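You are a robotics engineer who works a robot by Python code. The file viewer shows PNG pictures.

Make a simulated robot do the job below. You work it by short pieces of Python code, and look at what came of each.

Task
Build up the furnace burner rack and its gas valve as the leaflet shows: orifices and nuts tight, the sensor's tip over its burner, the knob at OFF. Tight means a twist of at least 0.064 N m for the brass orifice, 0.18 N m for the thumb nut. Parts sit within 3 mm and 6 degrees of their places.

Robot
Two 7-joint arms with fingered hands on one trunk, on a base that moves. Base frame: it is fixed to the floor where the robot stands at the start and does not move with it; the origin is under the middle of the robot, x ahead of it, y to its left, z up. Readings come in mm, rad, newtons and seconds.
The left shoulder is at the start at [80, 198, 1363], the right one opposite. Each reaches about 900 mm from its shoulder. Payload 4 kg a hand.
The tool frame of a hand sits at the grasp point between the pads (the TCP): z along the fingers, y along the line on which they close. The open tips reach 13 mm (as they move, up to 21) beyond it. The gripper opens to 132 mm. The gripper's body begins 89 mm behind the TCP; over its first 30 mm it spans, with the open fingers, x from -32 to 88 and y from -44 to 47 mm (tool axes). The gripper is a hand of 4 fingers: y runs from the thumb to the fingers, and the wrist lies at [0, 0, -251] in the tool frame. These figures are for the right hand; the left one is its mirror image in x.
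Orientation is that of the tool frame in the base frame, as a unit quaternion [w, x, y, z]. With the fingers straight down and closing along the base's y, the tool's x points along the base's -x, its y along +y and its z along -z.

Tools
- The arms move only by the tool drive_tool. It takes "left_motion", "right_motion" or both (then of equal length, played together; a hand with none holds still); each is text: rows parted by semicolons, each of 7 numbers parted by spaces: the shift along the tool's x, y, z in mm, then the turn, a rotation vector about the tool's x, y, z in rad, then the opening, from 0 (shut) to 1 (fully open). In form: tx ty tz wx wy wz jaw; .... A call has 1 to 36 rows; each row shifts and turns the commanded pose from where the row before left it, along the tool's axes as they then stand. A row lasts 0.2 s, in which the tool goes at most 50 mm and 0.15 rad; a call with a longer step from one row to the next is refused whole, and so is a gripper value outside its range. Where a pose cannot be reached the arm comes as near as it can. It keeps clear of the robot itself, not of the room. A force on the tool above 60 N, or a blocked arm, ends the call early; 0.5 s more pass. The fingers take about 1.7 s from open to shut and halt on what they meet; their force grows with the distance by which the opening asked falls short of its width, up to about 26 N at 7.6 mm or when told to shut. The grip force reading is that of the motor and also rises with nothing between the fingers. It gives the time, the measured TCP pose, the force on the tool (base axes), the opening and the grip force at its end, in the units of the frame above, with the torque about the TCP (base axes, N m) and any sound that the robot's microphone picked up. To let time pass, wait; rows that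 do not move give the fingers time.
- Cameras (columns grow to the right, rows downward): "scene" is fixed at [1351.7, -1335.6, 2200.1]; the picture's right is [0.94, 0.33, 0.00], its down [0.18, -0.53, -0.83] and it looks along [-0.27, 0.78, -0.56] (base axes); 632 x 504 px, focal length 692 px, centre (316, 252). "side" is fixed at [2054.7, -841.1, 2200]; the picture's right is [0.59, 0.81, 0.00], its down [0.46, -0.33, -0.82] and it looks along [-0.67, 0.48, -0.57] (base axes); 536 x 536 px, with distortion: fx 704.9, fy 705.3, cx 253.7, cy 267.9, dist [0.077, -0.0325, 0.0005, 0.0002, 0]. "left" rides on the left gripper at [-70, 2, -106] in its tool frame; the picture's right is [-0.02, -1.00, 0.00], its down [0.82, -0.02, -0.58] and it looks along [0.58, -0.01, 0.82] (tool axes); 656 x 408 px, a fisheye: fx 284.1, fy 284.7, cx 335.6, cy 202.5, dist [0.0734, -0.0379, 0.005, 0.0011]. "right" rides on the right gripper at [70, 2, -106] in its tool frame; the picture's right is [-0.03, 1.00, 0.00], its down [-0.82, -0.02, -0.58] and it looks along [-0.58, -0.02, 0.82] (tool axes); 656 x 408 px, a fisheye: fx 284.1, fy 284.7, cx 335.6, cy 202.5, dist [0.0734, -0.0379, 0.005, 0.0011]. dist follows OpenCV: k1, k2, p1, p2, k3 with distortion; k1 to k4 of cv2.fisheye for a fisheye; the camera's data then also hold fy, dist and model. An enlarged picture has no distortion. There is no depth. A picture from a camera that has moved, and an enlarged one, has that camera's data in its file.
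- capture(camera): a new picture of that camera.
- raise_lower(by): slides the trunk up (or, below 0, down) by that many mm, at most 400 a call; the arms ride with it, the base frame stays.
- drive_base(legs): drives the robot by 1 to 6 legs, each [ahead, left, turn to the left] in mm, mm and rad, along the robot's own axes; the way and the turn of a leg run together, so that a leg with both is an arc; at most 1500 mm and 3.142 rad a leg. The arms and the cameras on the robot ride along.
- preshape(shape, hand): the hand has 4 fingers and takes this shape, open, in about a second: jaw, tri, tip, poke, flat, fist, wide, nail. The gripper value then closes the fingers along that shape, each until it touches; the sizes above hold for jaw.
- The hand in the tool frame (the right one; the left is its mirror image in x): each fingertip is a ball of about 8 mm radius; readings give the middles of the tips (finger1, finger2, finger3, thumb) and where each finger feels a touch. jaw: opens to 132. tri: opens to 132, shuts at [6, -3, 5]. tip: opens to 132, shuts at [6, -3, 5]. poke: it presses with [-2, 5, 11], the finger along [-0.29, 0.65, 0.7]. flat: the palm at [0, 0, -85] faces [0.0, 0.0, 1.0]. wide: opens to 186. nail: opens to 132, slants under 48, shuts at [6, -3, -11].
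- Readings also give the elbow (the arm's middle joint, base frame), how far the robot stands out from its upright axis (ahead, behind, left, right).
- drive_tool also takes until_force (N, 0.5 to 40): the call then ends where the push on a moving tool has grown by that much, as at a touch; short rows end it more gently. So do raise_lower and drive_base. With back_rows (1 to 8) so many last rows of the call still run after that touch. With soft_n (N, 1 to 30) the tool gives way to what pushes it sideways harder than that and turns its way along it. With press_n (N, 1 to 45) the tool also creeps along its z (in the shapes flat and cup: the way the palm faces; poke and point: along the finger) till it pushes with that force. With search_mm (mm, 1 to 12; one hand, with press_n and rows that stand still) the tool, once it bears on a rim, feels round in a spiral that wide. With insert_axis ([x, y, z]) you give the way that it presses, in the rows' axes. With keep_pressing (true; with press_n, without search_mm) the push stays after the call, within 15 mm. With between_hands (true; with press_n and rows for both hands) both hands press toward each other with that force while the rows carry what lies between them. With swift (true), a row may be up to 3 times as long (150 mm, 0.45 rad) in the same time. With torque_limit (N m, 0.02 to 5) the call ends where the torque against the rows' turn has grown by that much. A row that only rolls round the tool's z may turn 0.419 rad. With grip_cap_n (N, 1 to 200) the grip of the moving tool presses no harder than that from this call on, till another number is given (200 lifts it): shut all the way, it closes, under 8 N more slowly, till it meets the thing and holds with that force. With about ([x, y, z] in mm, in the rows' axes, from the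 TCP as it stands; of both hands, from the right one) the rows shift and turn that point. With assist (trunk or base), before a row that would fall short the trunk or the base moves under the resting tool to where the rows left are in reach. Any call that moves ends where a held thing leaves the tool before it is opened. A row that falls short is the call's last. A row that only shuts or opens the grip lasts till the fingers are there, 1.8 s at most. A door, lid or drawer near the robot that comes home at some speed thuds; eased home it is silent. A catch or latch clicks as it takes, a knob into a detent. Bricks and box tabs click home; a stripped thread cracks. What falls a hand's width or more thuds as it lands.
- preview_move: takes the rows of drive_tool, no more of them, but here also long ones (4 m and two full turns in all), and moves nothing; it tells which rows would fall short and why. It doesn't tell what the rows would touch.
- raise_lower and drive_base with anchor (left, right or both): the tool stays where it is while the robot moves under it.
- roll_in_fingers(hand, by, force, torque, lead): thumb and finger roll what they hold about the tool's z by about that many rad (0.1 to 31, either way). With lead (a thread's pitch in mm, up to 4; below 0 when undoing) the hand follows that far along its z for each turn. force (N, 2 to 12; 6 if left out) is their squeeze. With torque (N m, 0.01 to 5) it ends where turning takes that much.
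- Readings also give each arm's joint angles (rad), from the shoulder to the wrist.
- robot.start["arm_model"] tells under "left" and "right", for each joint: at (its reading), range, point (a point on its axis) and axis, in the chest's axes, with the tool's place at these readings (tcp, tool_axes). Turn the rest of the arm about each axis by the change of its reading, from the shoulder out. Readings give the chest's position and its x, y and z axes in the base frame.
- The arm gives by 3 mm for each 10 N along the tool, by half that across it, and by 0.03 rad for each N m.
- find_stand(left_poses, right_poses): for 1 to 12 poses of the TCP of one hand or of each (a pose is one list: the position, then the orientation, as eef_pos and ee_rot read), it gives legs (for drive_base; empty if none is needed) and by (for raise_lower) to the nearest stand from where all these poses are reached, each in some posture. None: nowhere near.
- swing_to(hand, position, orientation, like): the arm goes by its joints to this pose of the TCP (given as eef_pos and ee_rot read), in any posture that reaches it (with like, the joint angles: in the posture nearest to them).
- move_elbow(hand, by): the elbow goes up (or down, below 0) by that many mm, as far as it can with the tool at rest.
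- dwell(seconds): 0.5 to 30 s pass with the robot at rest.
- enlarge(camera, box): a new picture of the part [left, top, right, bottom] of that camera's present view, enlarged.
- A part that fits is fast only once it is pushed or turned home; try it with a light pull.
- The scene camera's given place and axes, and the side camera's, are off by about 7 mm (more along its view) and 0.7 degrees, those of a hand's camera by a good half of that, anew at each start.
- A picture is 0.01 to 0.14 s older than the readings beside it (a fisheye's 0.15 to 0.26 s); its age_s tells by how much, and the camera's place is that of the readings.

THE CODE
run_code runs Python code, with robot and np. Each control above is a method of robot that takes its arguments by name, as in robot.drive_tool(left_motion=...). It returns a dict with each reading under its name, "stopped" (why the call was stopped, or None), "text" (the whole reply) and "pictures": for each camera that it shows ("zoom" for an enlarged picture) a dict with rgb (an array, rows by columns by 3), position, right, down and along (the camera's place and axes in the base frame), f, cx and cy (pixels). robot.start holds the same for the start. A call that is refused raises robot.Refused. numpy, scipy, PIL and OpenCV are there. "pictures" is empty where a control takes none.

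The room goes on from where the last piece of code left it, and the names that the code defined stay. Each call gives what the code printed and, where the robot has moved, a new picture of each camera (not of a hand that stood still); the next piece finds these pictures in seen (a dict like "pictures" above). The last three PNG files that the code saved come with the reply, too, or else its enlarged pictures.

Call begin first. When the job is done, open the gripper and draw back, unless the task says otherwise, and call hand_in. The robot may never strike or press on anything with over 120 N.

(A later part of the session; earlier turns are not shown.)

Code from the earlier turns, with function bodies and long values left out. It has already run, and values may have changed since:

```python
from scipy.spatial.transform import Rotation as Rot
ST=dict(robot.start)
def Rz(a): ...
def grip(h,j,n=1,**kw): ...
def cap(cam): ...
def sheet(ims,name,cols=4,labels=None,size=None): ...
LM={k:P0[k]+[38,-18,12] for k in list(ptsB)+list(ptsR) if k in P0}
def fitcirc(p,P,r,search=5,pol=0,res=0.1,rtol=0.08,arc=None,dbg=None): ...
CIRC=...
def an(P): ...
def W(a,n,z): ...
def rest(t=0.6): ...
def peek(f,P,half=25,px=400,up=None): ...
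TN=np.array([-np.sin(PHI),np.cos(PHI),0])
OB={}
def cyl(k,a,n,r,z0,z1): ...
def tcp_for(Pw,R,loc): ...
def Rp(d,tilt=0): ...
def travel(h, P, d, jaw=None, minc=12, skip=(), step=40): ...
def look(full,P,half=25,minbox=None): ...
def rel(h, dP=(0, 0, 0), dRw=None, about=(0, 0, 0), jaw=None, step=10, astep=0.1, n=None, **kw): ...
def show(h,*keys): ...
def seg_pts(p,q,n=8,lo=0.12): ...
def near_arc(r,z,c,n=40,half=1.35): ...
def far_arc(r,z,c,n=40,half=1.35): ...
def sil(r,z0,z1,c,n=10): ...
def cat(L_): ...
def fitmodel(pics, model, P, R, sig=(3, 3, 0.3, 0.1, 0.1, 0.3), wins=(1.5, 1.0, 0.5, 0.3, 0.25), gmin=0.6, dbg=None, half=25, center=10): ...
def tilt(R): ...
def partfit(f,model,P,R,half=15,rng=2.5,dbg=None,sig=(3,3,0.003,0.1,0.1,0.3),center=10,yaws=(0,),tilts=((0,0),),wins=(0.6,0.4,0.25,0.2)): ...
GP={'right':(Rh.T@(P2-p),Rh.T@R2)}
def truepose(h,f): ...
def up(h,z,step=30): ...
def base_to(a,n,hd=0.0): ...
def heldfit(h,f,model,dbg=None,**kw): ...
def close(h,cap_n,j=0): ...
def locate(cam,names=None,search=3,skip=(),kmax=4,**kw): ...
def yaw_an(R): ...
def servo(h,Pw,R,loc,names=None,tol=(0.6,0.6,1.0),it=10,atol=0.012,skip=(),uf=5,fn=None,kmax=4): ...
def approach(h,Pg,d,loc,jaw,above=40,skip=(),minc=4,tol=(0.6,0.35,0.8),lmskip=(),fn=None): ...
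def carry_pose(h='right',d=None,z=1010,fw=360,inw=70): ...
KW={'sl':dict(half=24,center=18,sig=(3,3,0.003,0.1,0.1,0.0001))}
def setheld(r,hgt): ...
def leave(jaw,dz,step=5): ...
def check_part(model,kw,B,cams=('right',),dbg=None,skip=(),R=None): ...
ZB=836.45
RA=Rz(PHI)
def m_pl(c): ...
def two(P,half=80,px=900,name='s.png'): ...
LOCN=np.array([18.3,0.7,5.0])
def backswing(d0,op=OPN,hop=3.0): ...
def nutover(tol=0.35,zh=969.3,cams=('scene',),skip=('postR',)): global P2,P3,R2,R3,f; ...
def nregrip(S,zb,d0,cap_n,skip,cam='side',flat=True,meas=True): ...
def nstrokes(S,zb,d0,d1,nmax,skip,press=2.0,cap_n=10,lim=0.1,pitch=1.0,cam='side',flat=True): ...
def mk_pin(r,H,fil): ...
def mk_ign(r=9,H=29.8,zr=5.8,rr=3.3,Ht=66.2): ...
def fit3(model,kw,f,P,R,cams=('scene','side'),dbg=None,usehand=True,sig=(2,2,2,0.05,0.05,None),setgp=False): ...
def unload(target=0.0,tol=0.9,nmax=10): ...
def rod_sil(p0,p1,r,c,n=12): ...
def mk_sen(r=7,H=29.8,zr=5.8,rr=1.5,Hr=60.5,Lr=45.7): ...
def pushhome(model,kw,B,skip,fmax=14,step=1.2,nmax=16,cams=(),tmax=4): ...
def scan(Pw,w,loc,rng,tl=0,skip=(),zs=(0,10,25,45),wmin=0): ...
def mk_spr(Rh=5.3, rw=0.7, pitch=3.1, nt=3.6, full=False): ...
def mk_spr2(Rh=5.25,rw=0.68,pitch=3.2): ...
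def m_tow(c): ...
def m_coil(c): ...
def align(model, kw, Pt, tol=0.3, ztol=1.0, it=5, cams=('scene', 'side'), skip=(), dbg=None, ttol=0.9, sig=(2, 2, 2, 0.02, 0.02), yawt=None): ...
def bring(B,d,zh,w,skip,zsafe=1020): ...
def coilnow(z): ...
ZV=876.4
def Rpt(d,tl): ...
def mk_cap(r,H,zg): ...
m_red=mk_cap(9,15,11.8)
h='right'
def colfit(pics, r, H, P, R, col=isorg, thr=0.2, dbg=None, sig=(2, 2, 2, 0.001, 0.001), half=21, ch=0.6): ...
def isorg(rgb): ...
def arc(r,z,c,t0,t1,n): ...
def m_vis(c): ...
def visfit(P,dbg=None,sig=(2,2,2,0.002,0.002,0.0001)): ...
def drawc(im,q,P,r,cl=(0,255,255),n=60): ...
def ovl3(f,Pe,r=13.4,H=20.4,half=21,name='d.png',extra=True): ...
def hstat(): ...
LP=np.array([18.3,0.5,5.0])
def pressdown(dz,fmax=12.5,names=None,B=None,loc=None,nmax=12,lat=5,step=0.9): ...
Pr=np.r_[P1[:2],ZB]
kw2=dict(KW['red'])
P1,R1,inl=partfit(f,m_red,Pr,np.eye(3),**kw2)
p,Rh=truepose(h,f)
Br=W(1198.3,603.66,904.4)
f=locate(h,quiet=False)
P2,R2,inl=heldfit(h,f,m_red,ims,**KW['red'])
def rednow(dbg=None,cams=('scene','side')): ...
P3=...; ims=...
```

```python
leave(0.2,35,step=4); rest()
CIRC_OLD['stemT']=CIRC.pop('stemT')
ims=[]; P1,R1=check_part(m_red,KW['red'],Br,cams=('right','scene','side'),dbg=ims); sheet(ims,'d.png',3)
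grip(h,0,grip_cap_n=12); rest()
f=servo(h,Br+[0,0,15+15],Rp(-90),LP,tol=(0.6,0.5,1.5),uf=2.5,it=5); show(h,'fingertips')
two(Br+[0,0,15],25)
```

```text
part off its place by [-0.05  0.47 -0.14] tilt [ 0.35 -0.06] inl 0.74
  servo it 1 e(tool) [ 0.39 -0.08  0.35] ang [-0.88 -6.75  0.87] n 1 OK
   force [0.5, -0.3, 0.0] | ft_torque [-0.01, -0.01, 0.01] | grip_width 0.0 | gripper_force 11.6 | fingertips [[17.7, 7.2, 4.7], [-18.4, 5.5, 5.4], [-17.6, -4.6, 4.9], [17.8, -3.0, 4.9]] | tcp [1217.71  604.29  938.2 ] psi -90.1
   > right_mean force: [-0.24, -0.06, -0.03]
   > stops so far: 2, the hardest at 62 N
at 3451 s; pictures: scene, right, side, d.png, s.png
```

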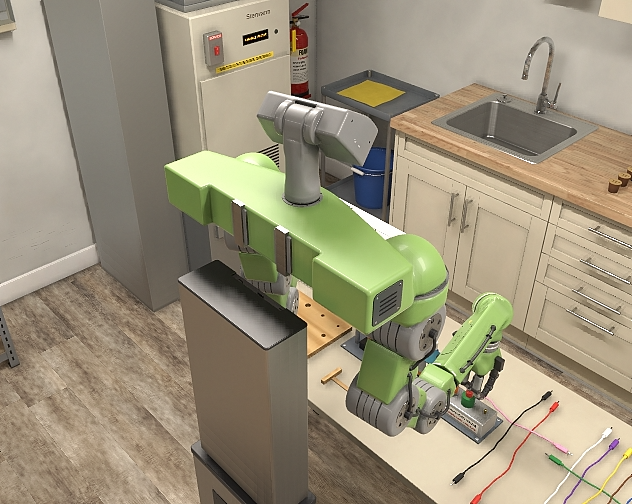

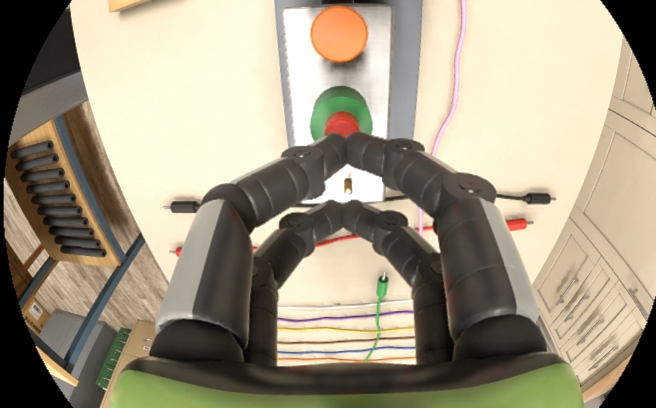

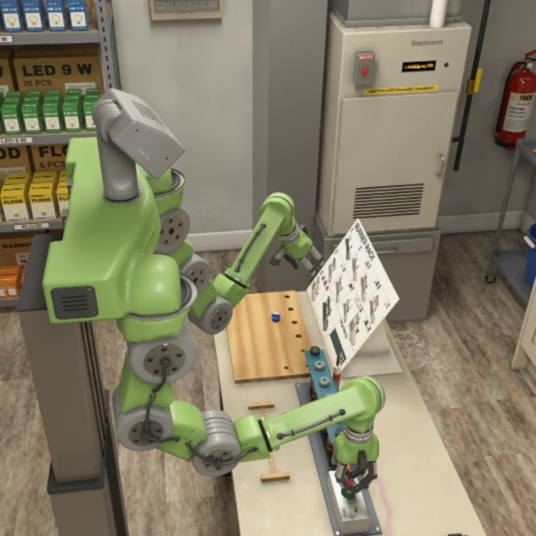

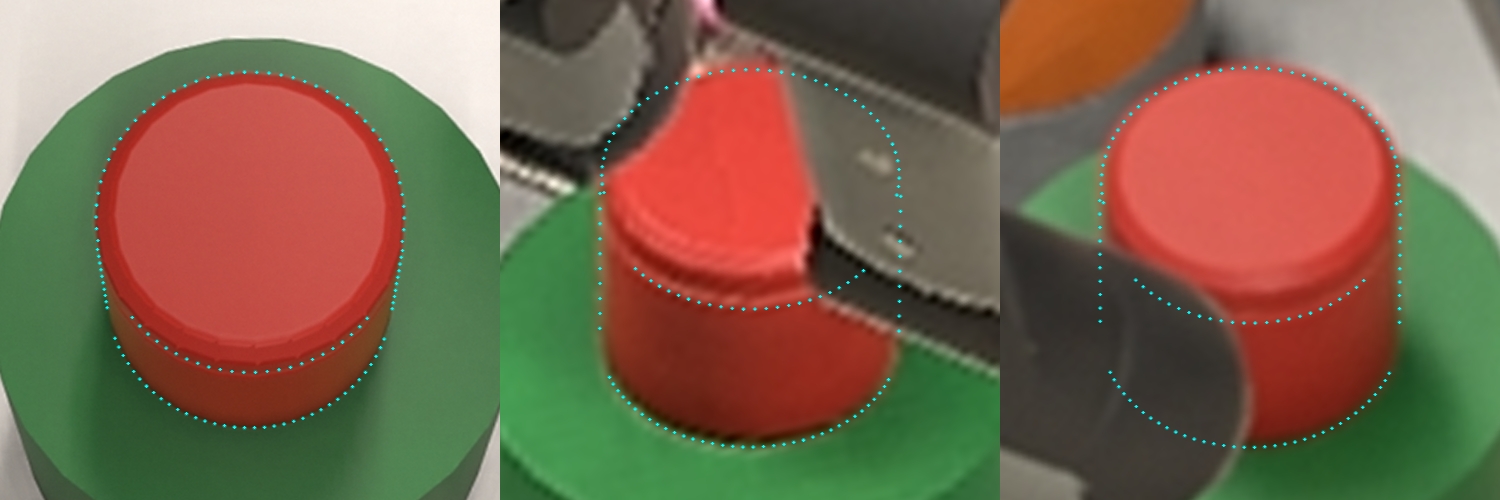

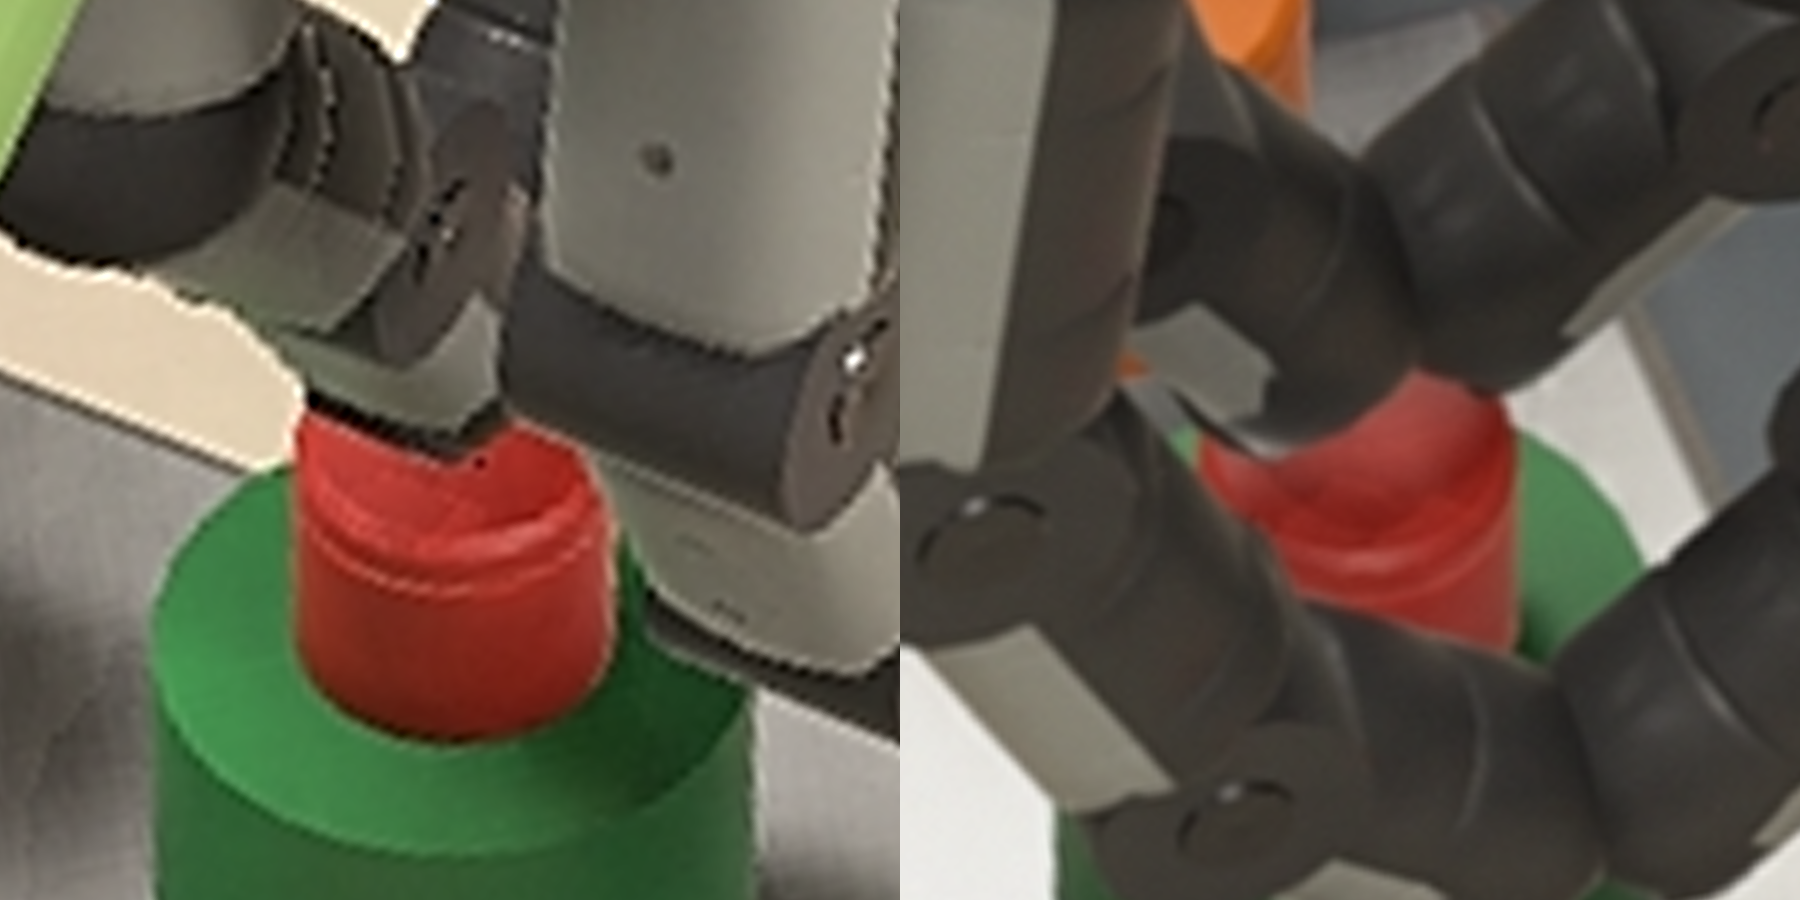

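```python
rel(h,-1.4*TN,step=1)
hd=pressdown(8,B=Br,loc=LP); show(h,'fingertips')
two(Br+[0,0,15],25,name='s0.png')
rel(h,[0,0,8],step=1.5); rel(h,[0,0,40],step=6,until_force=3); rest()
ims=[]; P1,R1=check_part(m_red,KW['red'],Br,cams=('right','scene','side'),dbg=ims); sheet(ims,'d.png',3)
```

```text
STOP: stopped in row 8 (right hand): the force on the tool changed by as much as was asked; the commanded pose now l
  0 F [-0.02 -0.11  0.73] T [-0.01  0.02  0.01] ball [ 0.33 -1.16 25.25] w 0.0 []
  1 F [0.54 0.32 1.21] T [0.   0.04 0.  ] ball [-0.19 -1.58 24.85] w 0.0 []
  2 F [ 0.63 -1.08  3.79] T [-0.04  0.06  0.03] ball [-0.19 -1.4  24.78] w 0.0 []
  3 F [-0.85 -0.38  5.3 ] T [-0.01  0.1   0.04] ball [ 0.19 -1.39 24.53] w 0.0 []
  4 F [ 1.78 -1.28  7.84] T [0.   0.1  0.01] ball [-0.02 -1.33 24.48] w 0.0 []
  5 F [ 2.18 -0.97  7.7 ] T [-0.01  0.1  -0.01] ball [-0.07 -1.36 24.45] w 0.0 []
  !! heard: snap
  6 F [ 2.19 -2.22 10.55] T [-0.06  0.16  0.06] ball [-0.07 -1.28 24.41] w 0.0 ['heard: snap']
  7 F [ 1.96 -3.58 12.44] T [-0.08  0.19  0.09] ball [-0.32 -1.09 24.74] w 0.0 []
  8 F [ 1.48 -4.21 12.34] T [-0.05  0.18  0.08] ball [-0.34 -1.09 24.73] w 0.0 []
  9 F [ 2.99 -3.26 14.76] T [-0.06  0.23  0.09] ball [-0.36 -1.14 24.61] w 0.0 []
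   force [1.6, -3.0, 13.8] | ft_torque [0.06, 0.23, 0.09] | grip_width 0.0 | gripper_force 11.6 | fingertips [[17.7, 7.2, 4.7], [-18.4, 5.5, 5.4], [-17.6, -4.6, 4.9], [18.4, -2.9, 4.4]] | tcp [1218.51  603.25  932.5 ] psi -90.1
   > right_mean force: [1.04, -4.3, 14.76]
   > stops so far: 2, the hardest at 62 N
  part off its place by [0.13 0.16 0.45] tilt [ 0.83 -0.35] inl 0.72
at 3469 s; pictures: scene, right, side, s0.png, d.png
```

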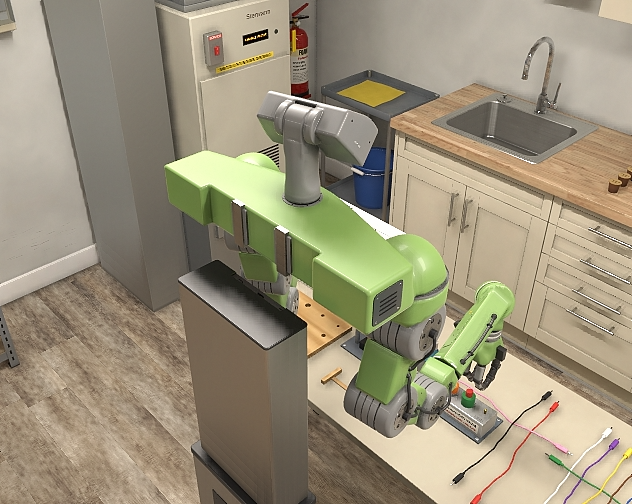

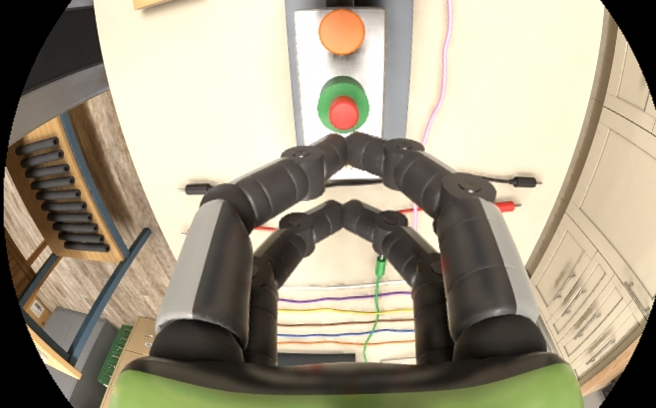

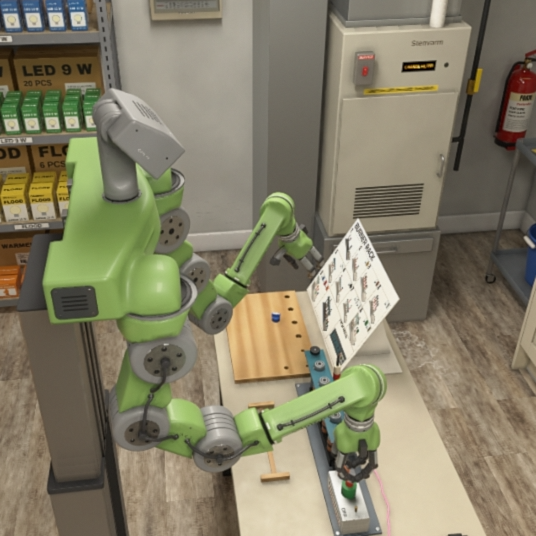

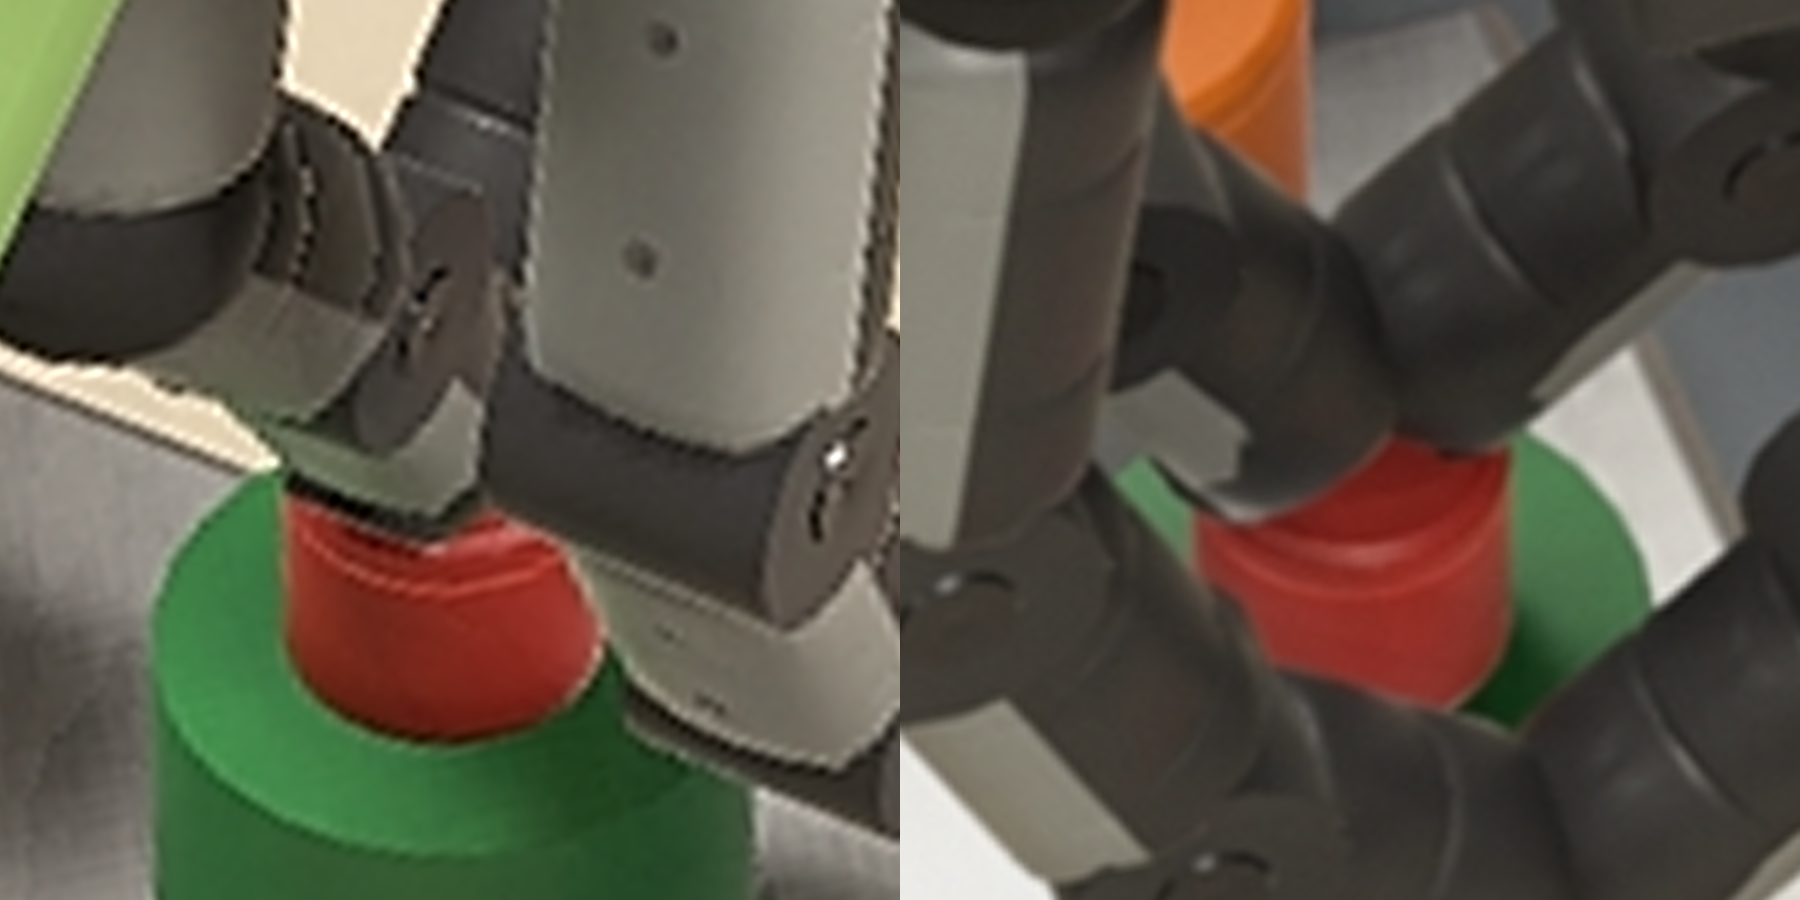

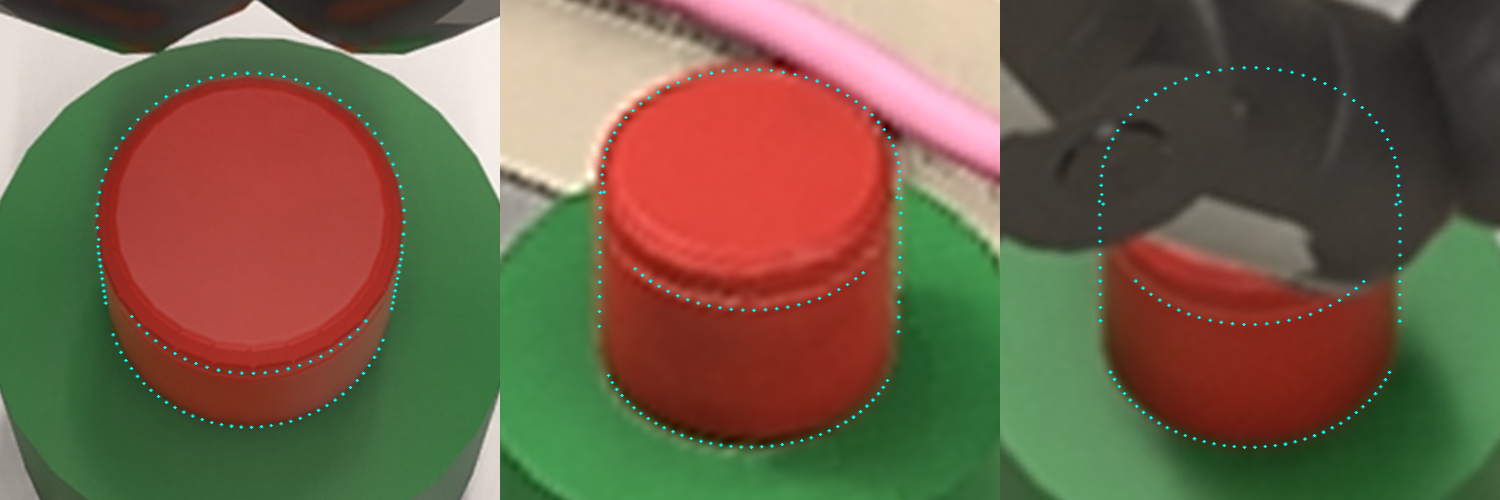

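```python
cyl('red',1198.3,603.7,9,904.4,919.6)
Bk=W(1248.2,607.7,ZV)
travel(h,tcp_for(W(1275,607.7,950),Rp(-90),LP),-90,jaw=0.35); rest()
f=locate(h,quiet=False); ims=[];lab=[]
for k,P,r_ in(('orgT',W(1150.33,603.57,907.4),12.5),('redT',W(1198.3,603.7,919.4),7.9)):
    for c,ff in(('right',f),('scene',cap('scene')),('side',cap('side'))):
        try:
            z=look(ff,P,r_+5); dd=[]; o=fitcirc(z,P,r_,1.0,0,res=0.05,rtol=0.05,dbg=dd)
        except Exception as e: o=None
        if o is not None: print(k,c,an(o['C']),'r %.2f frac %.2f rms %.2f sc %.1f'%(o['r'],o['frac'],o['rms'],o['sc'])); ims.append(dd[0]); lab.append(k+c)
sheet(ims,'s.png',3,lab,size=300)
ims=[peek(f,Bk+[0,0,7],14,600,up=TN)['rgb'],peek(cap('scene'),Bk+[0,0,7],14,600)['rgb'],peek(cap('side'),Bk+[0,0,7],14,600)['rgb'],peek(f,Bk,45,600,up=TN)['rgb'],peek(cap('scene'),Bk,45,600)['rgb'],peek(cap('side'),Bk,45,600)['rgb']]
sheet(ims,'d.png',3)
```

```text
locate right [-0.72 -0.33 -0.07 -0.16  0.34 -0.04] {'shaftT': 0.03}
orgT side [1150.11  603.54  907.4 ] r 13.28 frac 0.40 rms 0.07 sc 1.2
redT scene [1199.78  603.51  919.4 ] r 8.06 frac 0.36 rms 0.23 sc 1.1
redT side [1199.66  603.36  919.4 ] r 7.56 frac 0.21 rms 0.22 sc 0.6
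at 3470 s; pictures: scene, right, side, s.png, d.png
```

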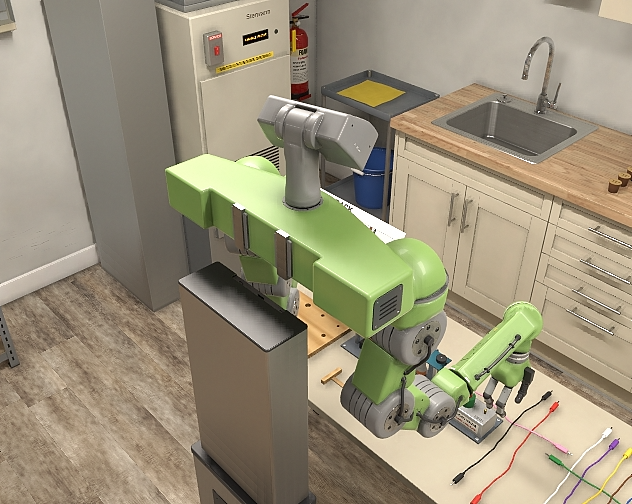

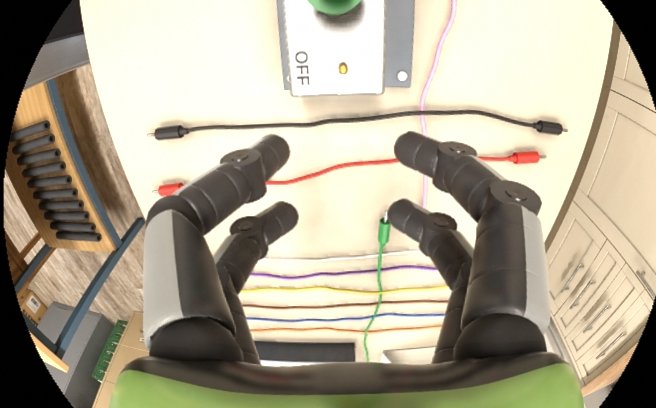

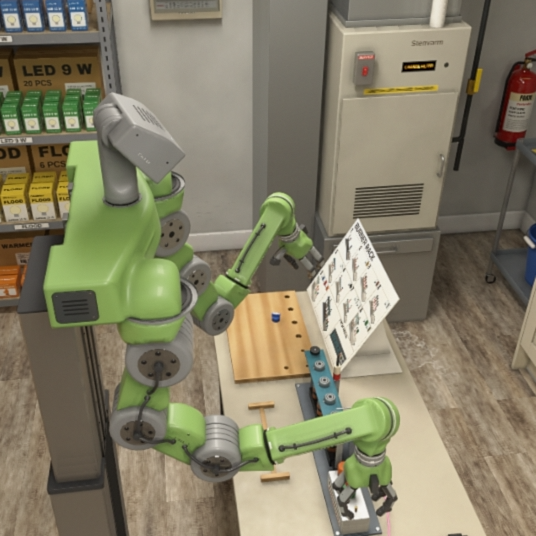

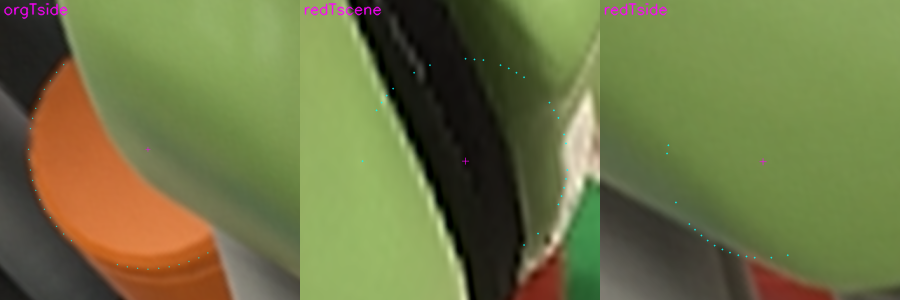

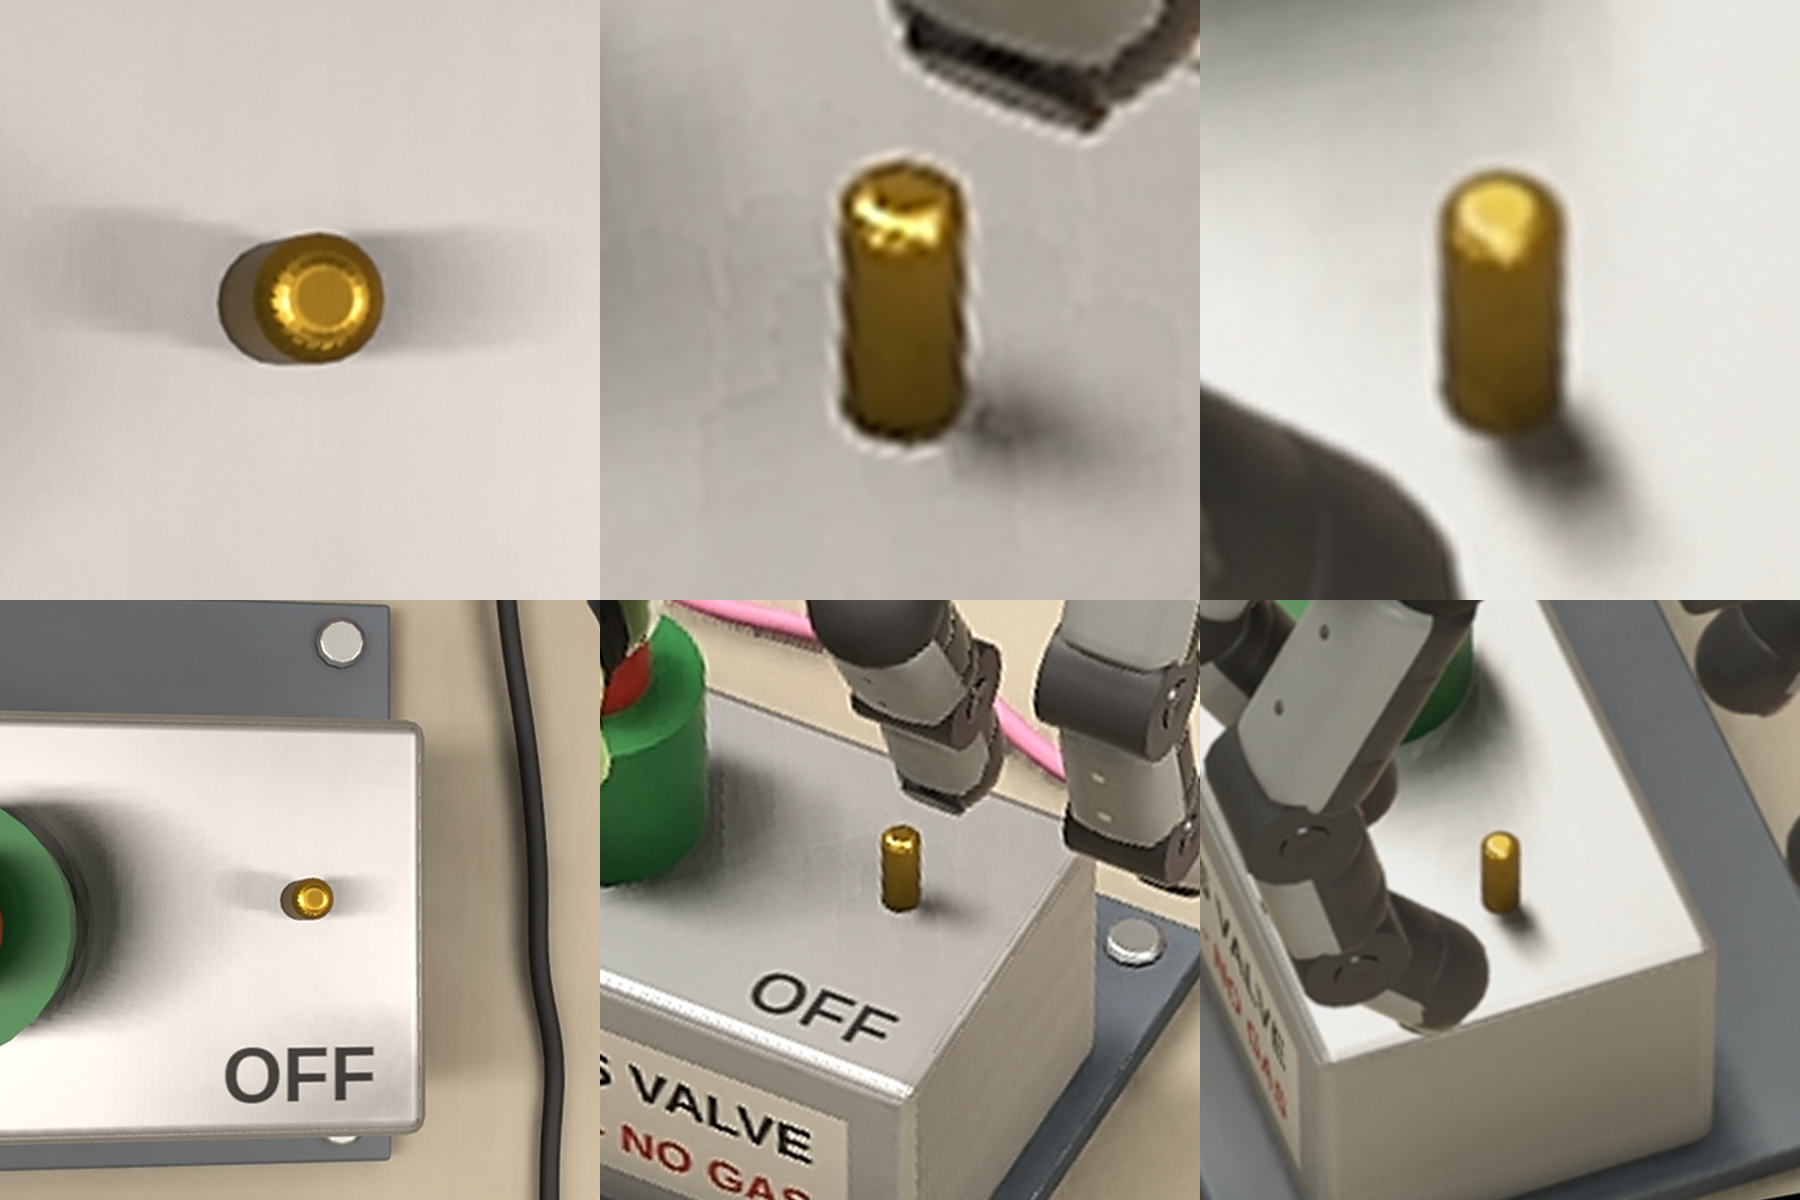

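```python
P=W(1263.34,657.2,828.37)
for c,ff in(('right',f),('scene',cap('scene')),('side',cap('side'))):
    try:
        z=look(ff,P,9); o=fitcirc(z,P,3.92,1.5,0,res=0.05,rtol=0.1); print(c,an(o['C']),'r %.2f frac %.2f rms %.2f'%(o['r'],o['frac'],o['rms']))
        if c=='right': LM['boltBR']=o['C'].copy(); CIRC['boltBR']=(3.92,0)
    except Exception as e: print(c,e)
print('round body'); scan(Bk+[0,0,11.5],34,LOCN,range(-130,200,15),skip=('shaft','valve'))
print('bar'); scan(Bk+[0,0,22],16,LOCN,range(-130,200,15),skip=('shaft','valve'))
up(h,1045,step=15); travel(h,carry_pose(z=1050),0); base_to(720,65); base_to(480,65)
Pk=W(517.8,548.4,ZB)
travel(h,tcp_for(Pk+[0,0,75],Rp(75),LOCN),75,jaw=0.3); rest(); f=locate(h,quiet=False)
ims=[peek(ff,Pk+[0,0,12],20,640)['rgb'] for ff in(f,cap('scene'),cap('side'))]; sheet(ims,'d.png',3); print(ST['right_joint angles'],an(f['position']))
```

```text
right [1263.09  657.49  828.37] r 3.91 frac 1.00 rms 0.08
scene [1263.93  656.65  828.37] r 4.35 frac 0.54 rms 0.07
side [1263.05  657.6   828.37] r 3.92 frac 0.94 rms 0.05
round body
w 34 tilt 0 -130:10 -115:18 -100:23 -85:26 -70:23 -55:17 -40:10 -25:-1coil -10:-11coil 5:-13coil 20:-11coil 35:-13coil 50:-19coil 65:-18coil 80:-13coil 95:-9coil 110:-14coil 125:-18coil 140:-18coil 155:-10coil 170:-6coil 185:-9red 
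bar
w 16 tilt 0 -130:13 -115:18 -100:23 -85:26 -70:23 -55:18 -40:11 -25:4coil -10:-0coil 5:-4red 20:-1coil 35:-4red 50:-15red 65:-13coil 80:-13coil 95:-9coil 110:-13coil 125:-14coil 140:-9red 155:-0coil 170:4red 185:2red 
  base [716.    69.27   0.  ] -0.000 None
  base [480.77  59.81   0.  ] 0.001 None
  locate right [ 1.   -0.11  0.49  0.11 -0.33 -0.48] {'h3': 0.09, 'h2': 0.11, 'h1': 0.06}
[-0.414, -0.089, 1.011, 0.77, 2.436, 2.08, -0.031] [ 568.78  537.26 1026.3 ]
at 3483 s; pictures: scene, right, left, side, d.png
```

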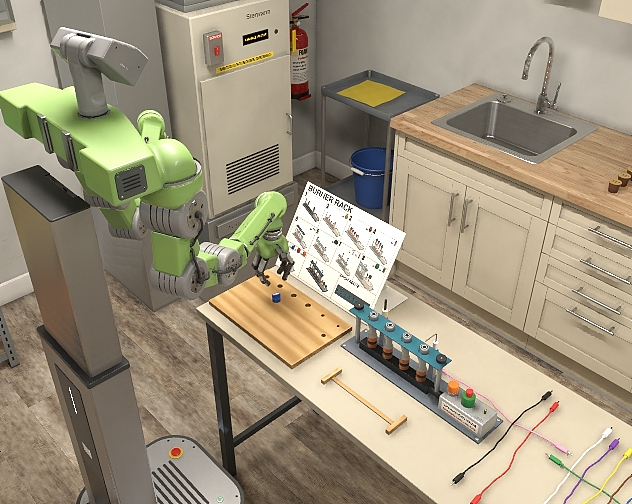

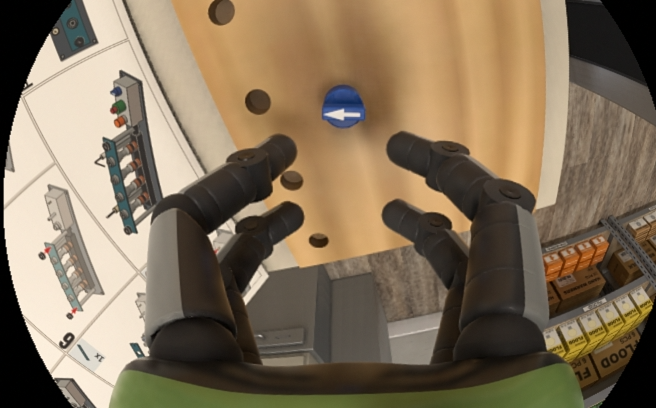

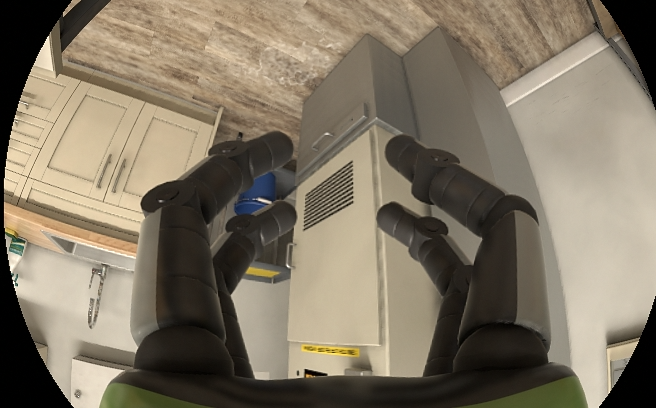

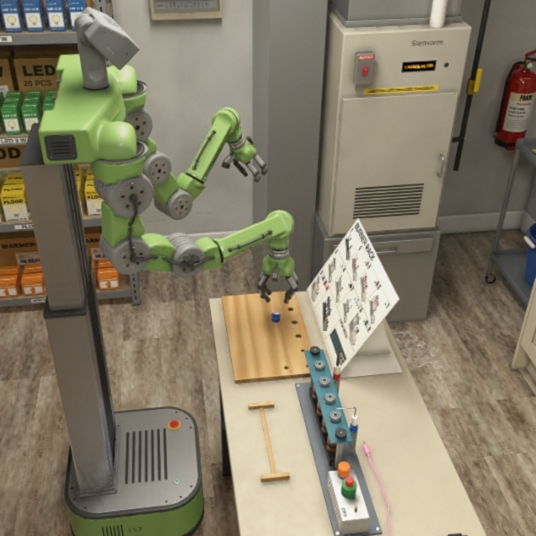

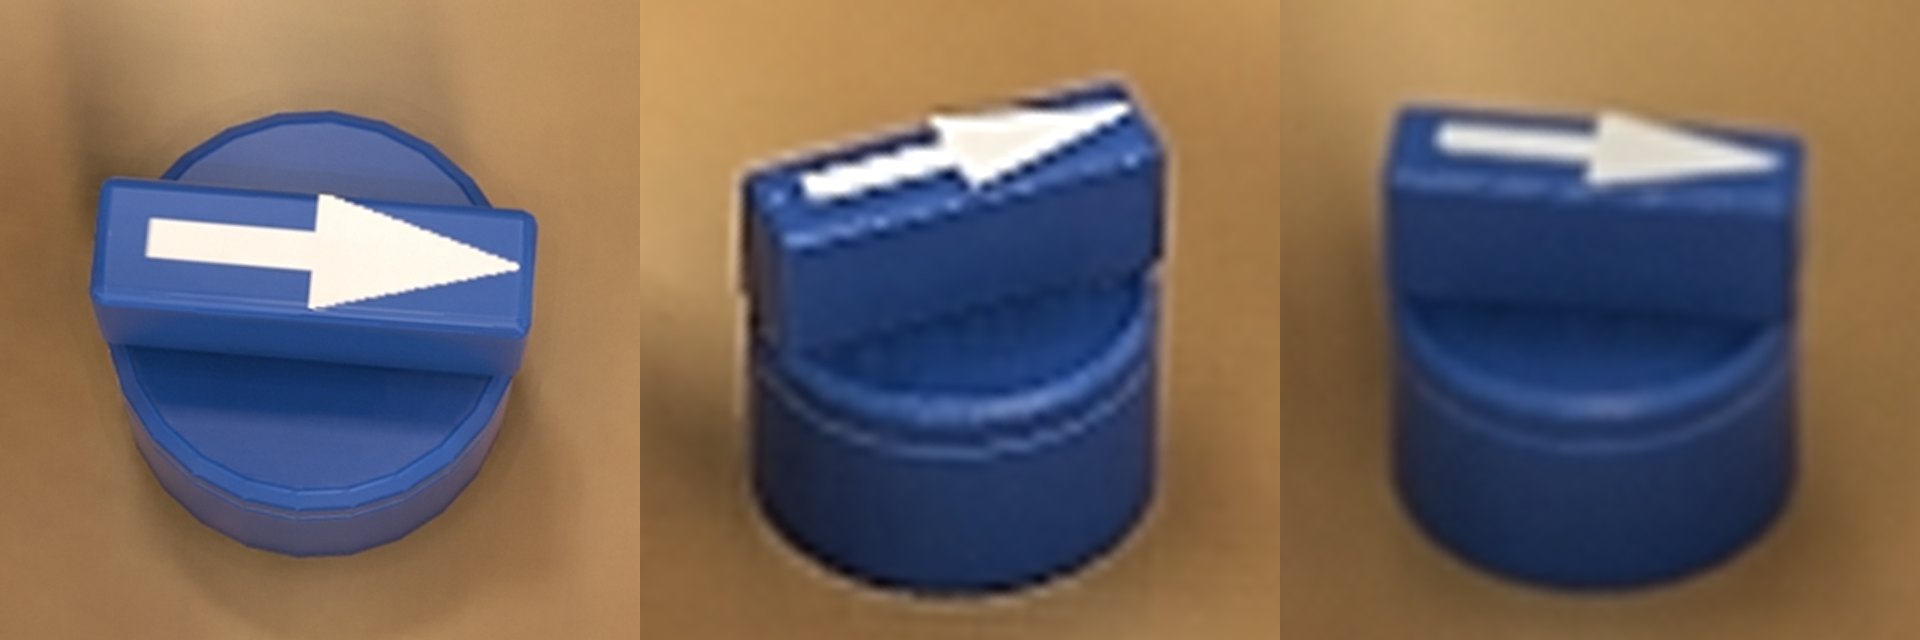

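```python
def mk_knob(r=12.5,H1=15,H2=25,L=12.5,Wd=3.6,x0=-9.5,x1=0.3,x2=12.0,w0=1.2,w1=3.45):
    def m(c):
        z=H2+0.05; o=[seg_pts((x0,w0,z),(x1,w0,z),8,0.1),seg_pts((x0,-w0,z),(x1,-w0,z),8,0.1),seg_pts((x0,-w0,z),(x0,w0,z),4,0.2),
           seg_pts((x1,w1,z),(x2,0,z),10,0.1),seg_pts((x1,-w1,z),(x2,0,z),10,0.1),seg_pts((x1,w0,z),(x1,w1,z),4,0.2),seg_pts((x1,-w0,z),(x1,-w1,z),4,0.2),
           near_arc(r,0.3,c,36,1.2),sil(r,1,H1-3,c,6)]
        s=-np.sign(c[1]); o.append(seg_pts((-L,s*Wd,H2-0.3),(L,s*Wd,H2-0.3),14,0.06))
        if c[2]/np.linalg.norm(c)>0.85: o.append(far_arc(r-0.1,H1-0.5,c,12,0.55))
        return cat(o)
    return m
KW['knob']=dict(half=20,center=13,sig=(3,3,0.003,0.1,0.1,0.1))
RK0=RA@Rot.from_rotvec([0,0,np.radians(75.4)]).as_matrix(); print(yaw_an(RK0))
pics=[look(ff,Pk+[0,0,13],26) for ff in(f,cap('scene'),cap('side'))]; res=[]
for H2 in (24,24.5,25,25.5,26):
  for H1 in (15,16):
    P_,R_,inl=fitmodel(pics,mk_knob(H1=H1,H2=H2),Pk,RK0,sig=(2,2,0.02,0.002,0.002,0.1),wins=(1.2,0.6,0.3,0.25),center=13); res.append((round(inl,2),H1,H2,an(P_),round(yaw_an(R_),1)))
res.sort(key=lambda t:-t[0]); print(res[:5]); ims=[]
m_knob=mk_knob(H1=res[0][1],H2=res[0][2])
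P1,R1,inl=fitmodel(pics,m_knob,Pk,RK0,sig=(2,2,0.02,0.002,0.002,0.1),wins=(1.2,0.6,0.3,0.25),center=13,half=19,dbg=ims); sheet(ims,'d.png',3,size=640)
```

```text
75.39999999999999
[(np.float64(0.82), 15, 26, array([517.92, 548.08, 836.06]), np.float64(72.1)), (np.float64(0.81), 15, 25.5, array([517.98, 548.01, 836.23]), np.float64(72.0)), (np.float64(0.77), 16, 25.5, array([517.95, 548.04, 836.22]), np.float64(72.8)), (np.float64(0.77), 16, 26, array([517.89, 548.11, 836.05]), np.float64(72.6)), (np.float64(0.76), 16, 25, array([517.99, 548.02, 836.34]), np.float64(72.9))]
at 3483 s; pictures: d.png
```

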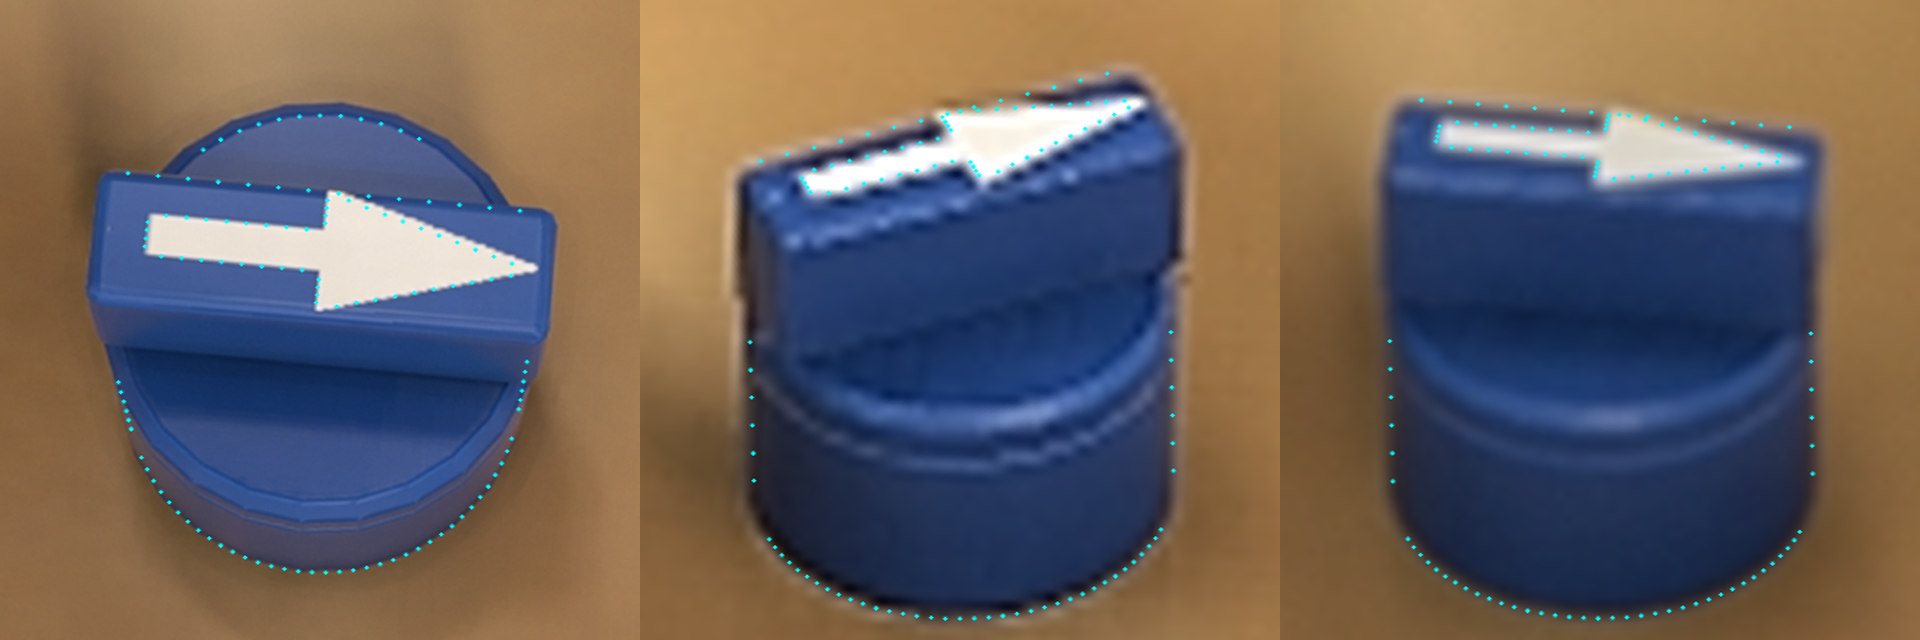

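```python
res=[]
for H2 in (25,25.3,25.6,26):
  for H1 in (16,16.5,17):
    P_,R_,inl=fitmodel(pics,mk_knob(H1=H1,H2=H2),np.r_[P1[:2],ZB],R1,sig=(2,2,0.002,0.0005,0.0005,0.1),wins=(0.6,0.3,0.25),center=13); res.append((round(inl,2),H1,H2,an(P_),round(yaw_an(R_),1),P_,R_))
res.sort(key=lambda t:-t[0]); print([r_[:5] for r_ in res[:4]])
m_knob=mk_knob(H1=res[0][1],H2=res[0][2]); Pk=np.r_[res[0][5][:2],ZB]; yk=res[0][4]; RK0=RA@Rz(np.radians(yk))
f=approach(h,Pk+[0,0,20.6],yk,LOCN,0.26,skip=['knob'],tol=(0.45,0.4,0.6),above=35); show(h,'fingertips')
kw2=dict(KW['knob']); kw2['sig']=(3,3,0.003,0.001,0.001,0.1); ims=[]
P1,R1,inl=partfit(f,m_knob,Pk,RK0,dbg=ims,**kw2); p,Rh=truepose(h,f); GP[h]=(Rh.T@(P1-p),Rh.T@R1); print('before grip',GP[h][0],inl,yaw_an(R1),yaw_an(Rh@Rz(-np.pi/2)))
two(Pk+[0,0,14],28); sheet(ims,'d.png')
```

```text
[(np.float64(0.82), 16.5, 25.6, array([517.99, 548.03, 836.45]), np.float64(72.0)), (np.float64(0.81), 16.5, 25.3, array([518.01, 548.03, 836.45]), np.float64(71.9)), (np.float64(0.81), 17, 25.3, array([518.05, 548.01, 836.45]), np.float64(71.8)), (np.float64(0.81), 17, 25.6, array([518.03, 548.03, 836.45]), np.float64(72.0))]
  descent clearance ('leaflet', np.float64(92.05420874952108))
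  servo it 0 e(tool) [ 0.03 -0.51  1.55] ang [-3.13 -5.55  0.67] n 3 OK
  servo it 3 e(tool) [-0.24  0.03  0.1 ] ang [-2.12 -3.94  1.17] n 2 OK
   force [0.0, 0.0, -0.4] | ft_torque [0.02, -0.03, 0.01] | grip_width 34.2 | gripper_force 0.1 | fingertips [[18.1, 25.1, 5.0], [-17.4, 25.2, 4.2], [-17.7, -24.8, 5.5], [18.5, -24.5, 5.0]] | tcp [501.88 553.96 859.8 ] psi 72.0
   > right_mean force: [0.4, -0.01, -0.11]
   > stops so far: 2, the hardest at 62 N
before grip [18.09  0.86 25.7 ] 0.8442622950819673 71.90226546555618 71.93302596979149
at 3491 s; pictures: scene, right, side, s.png, d.png
```

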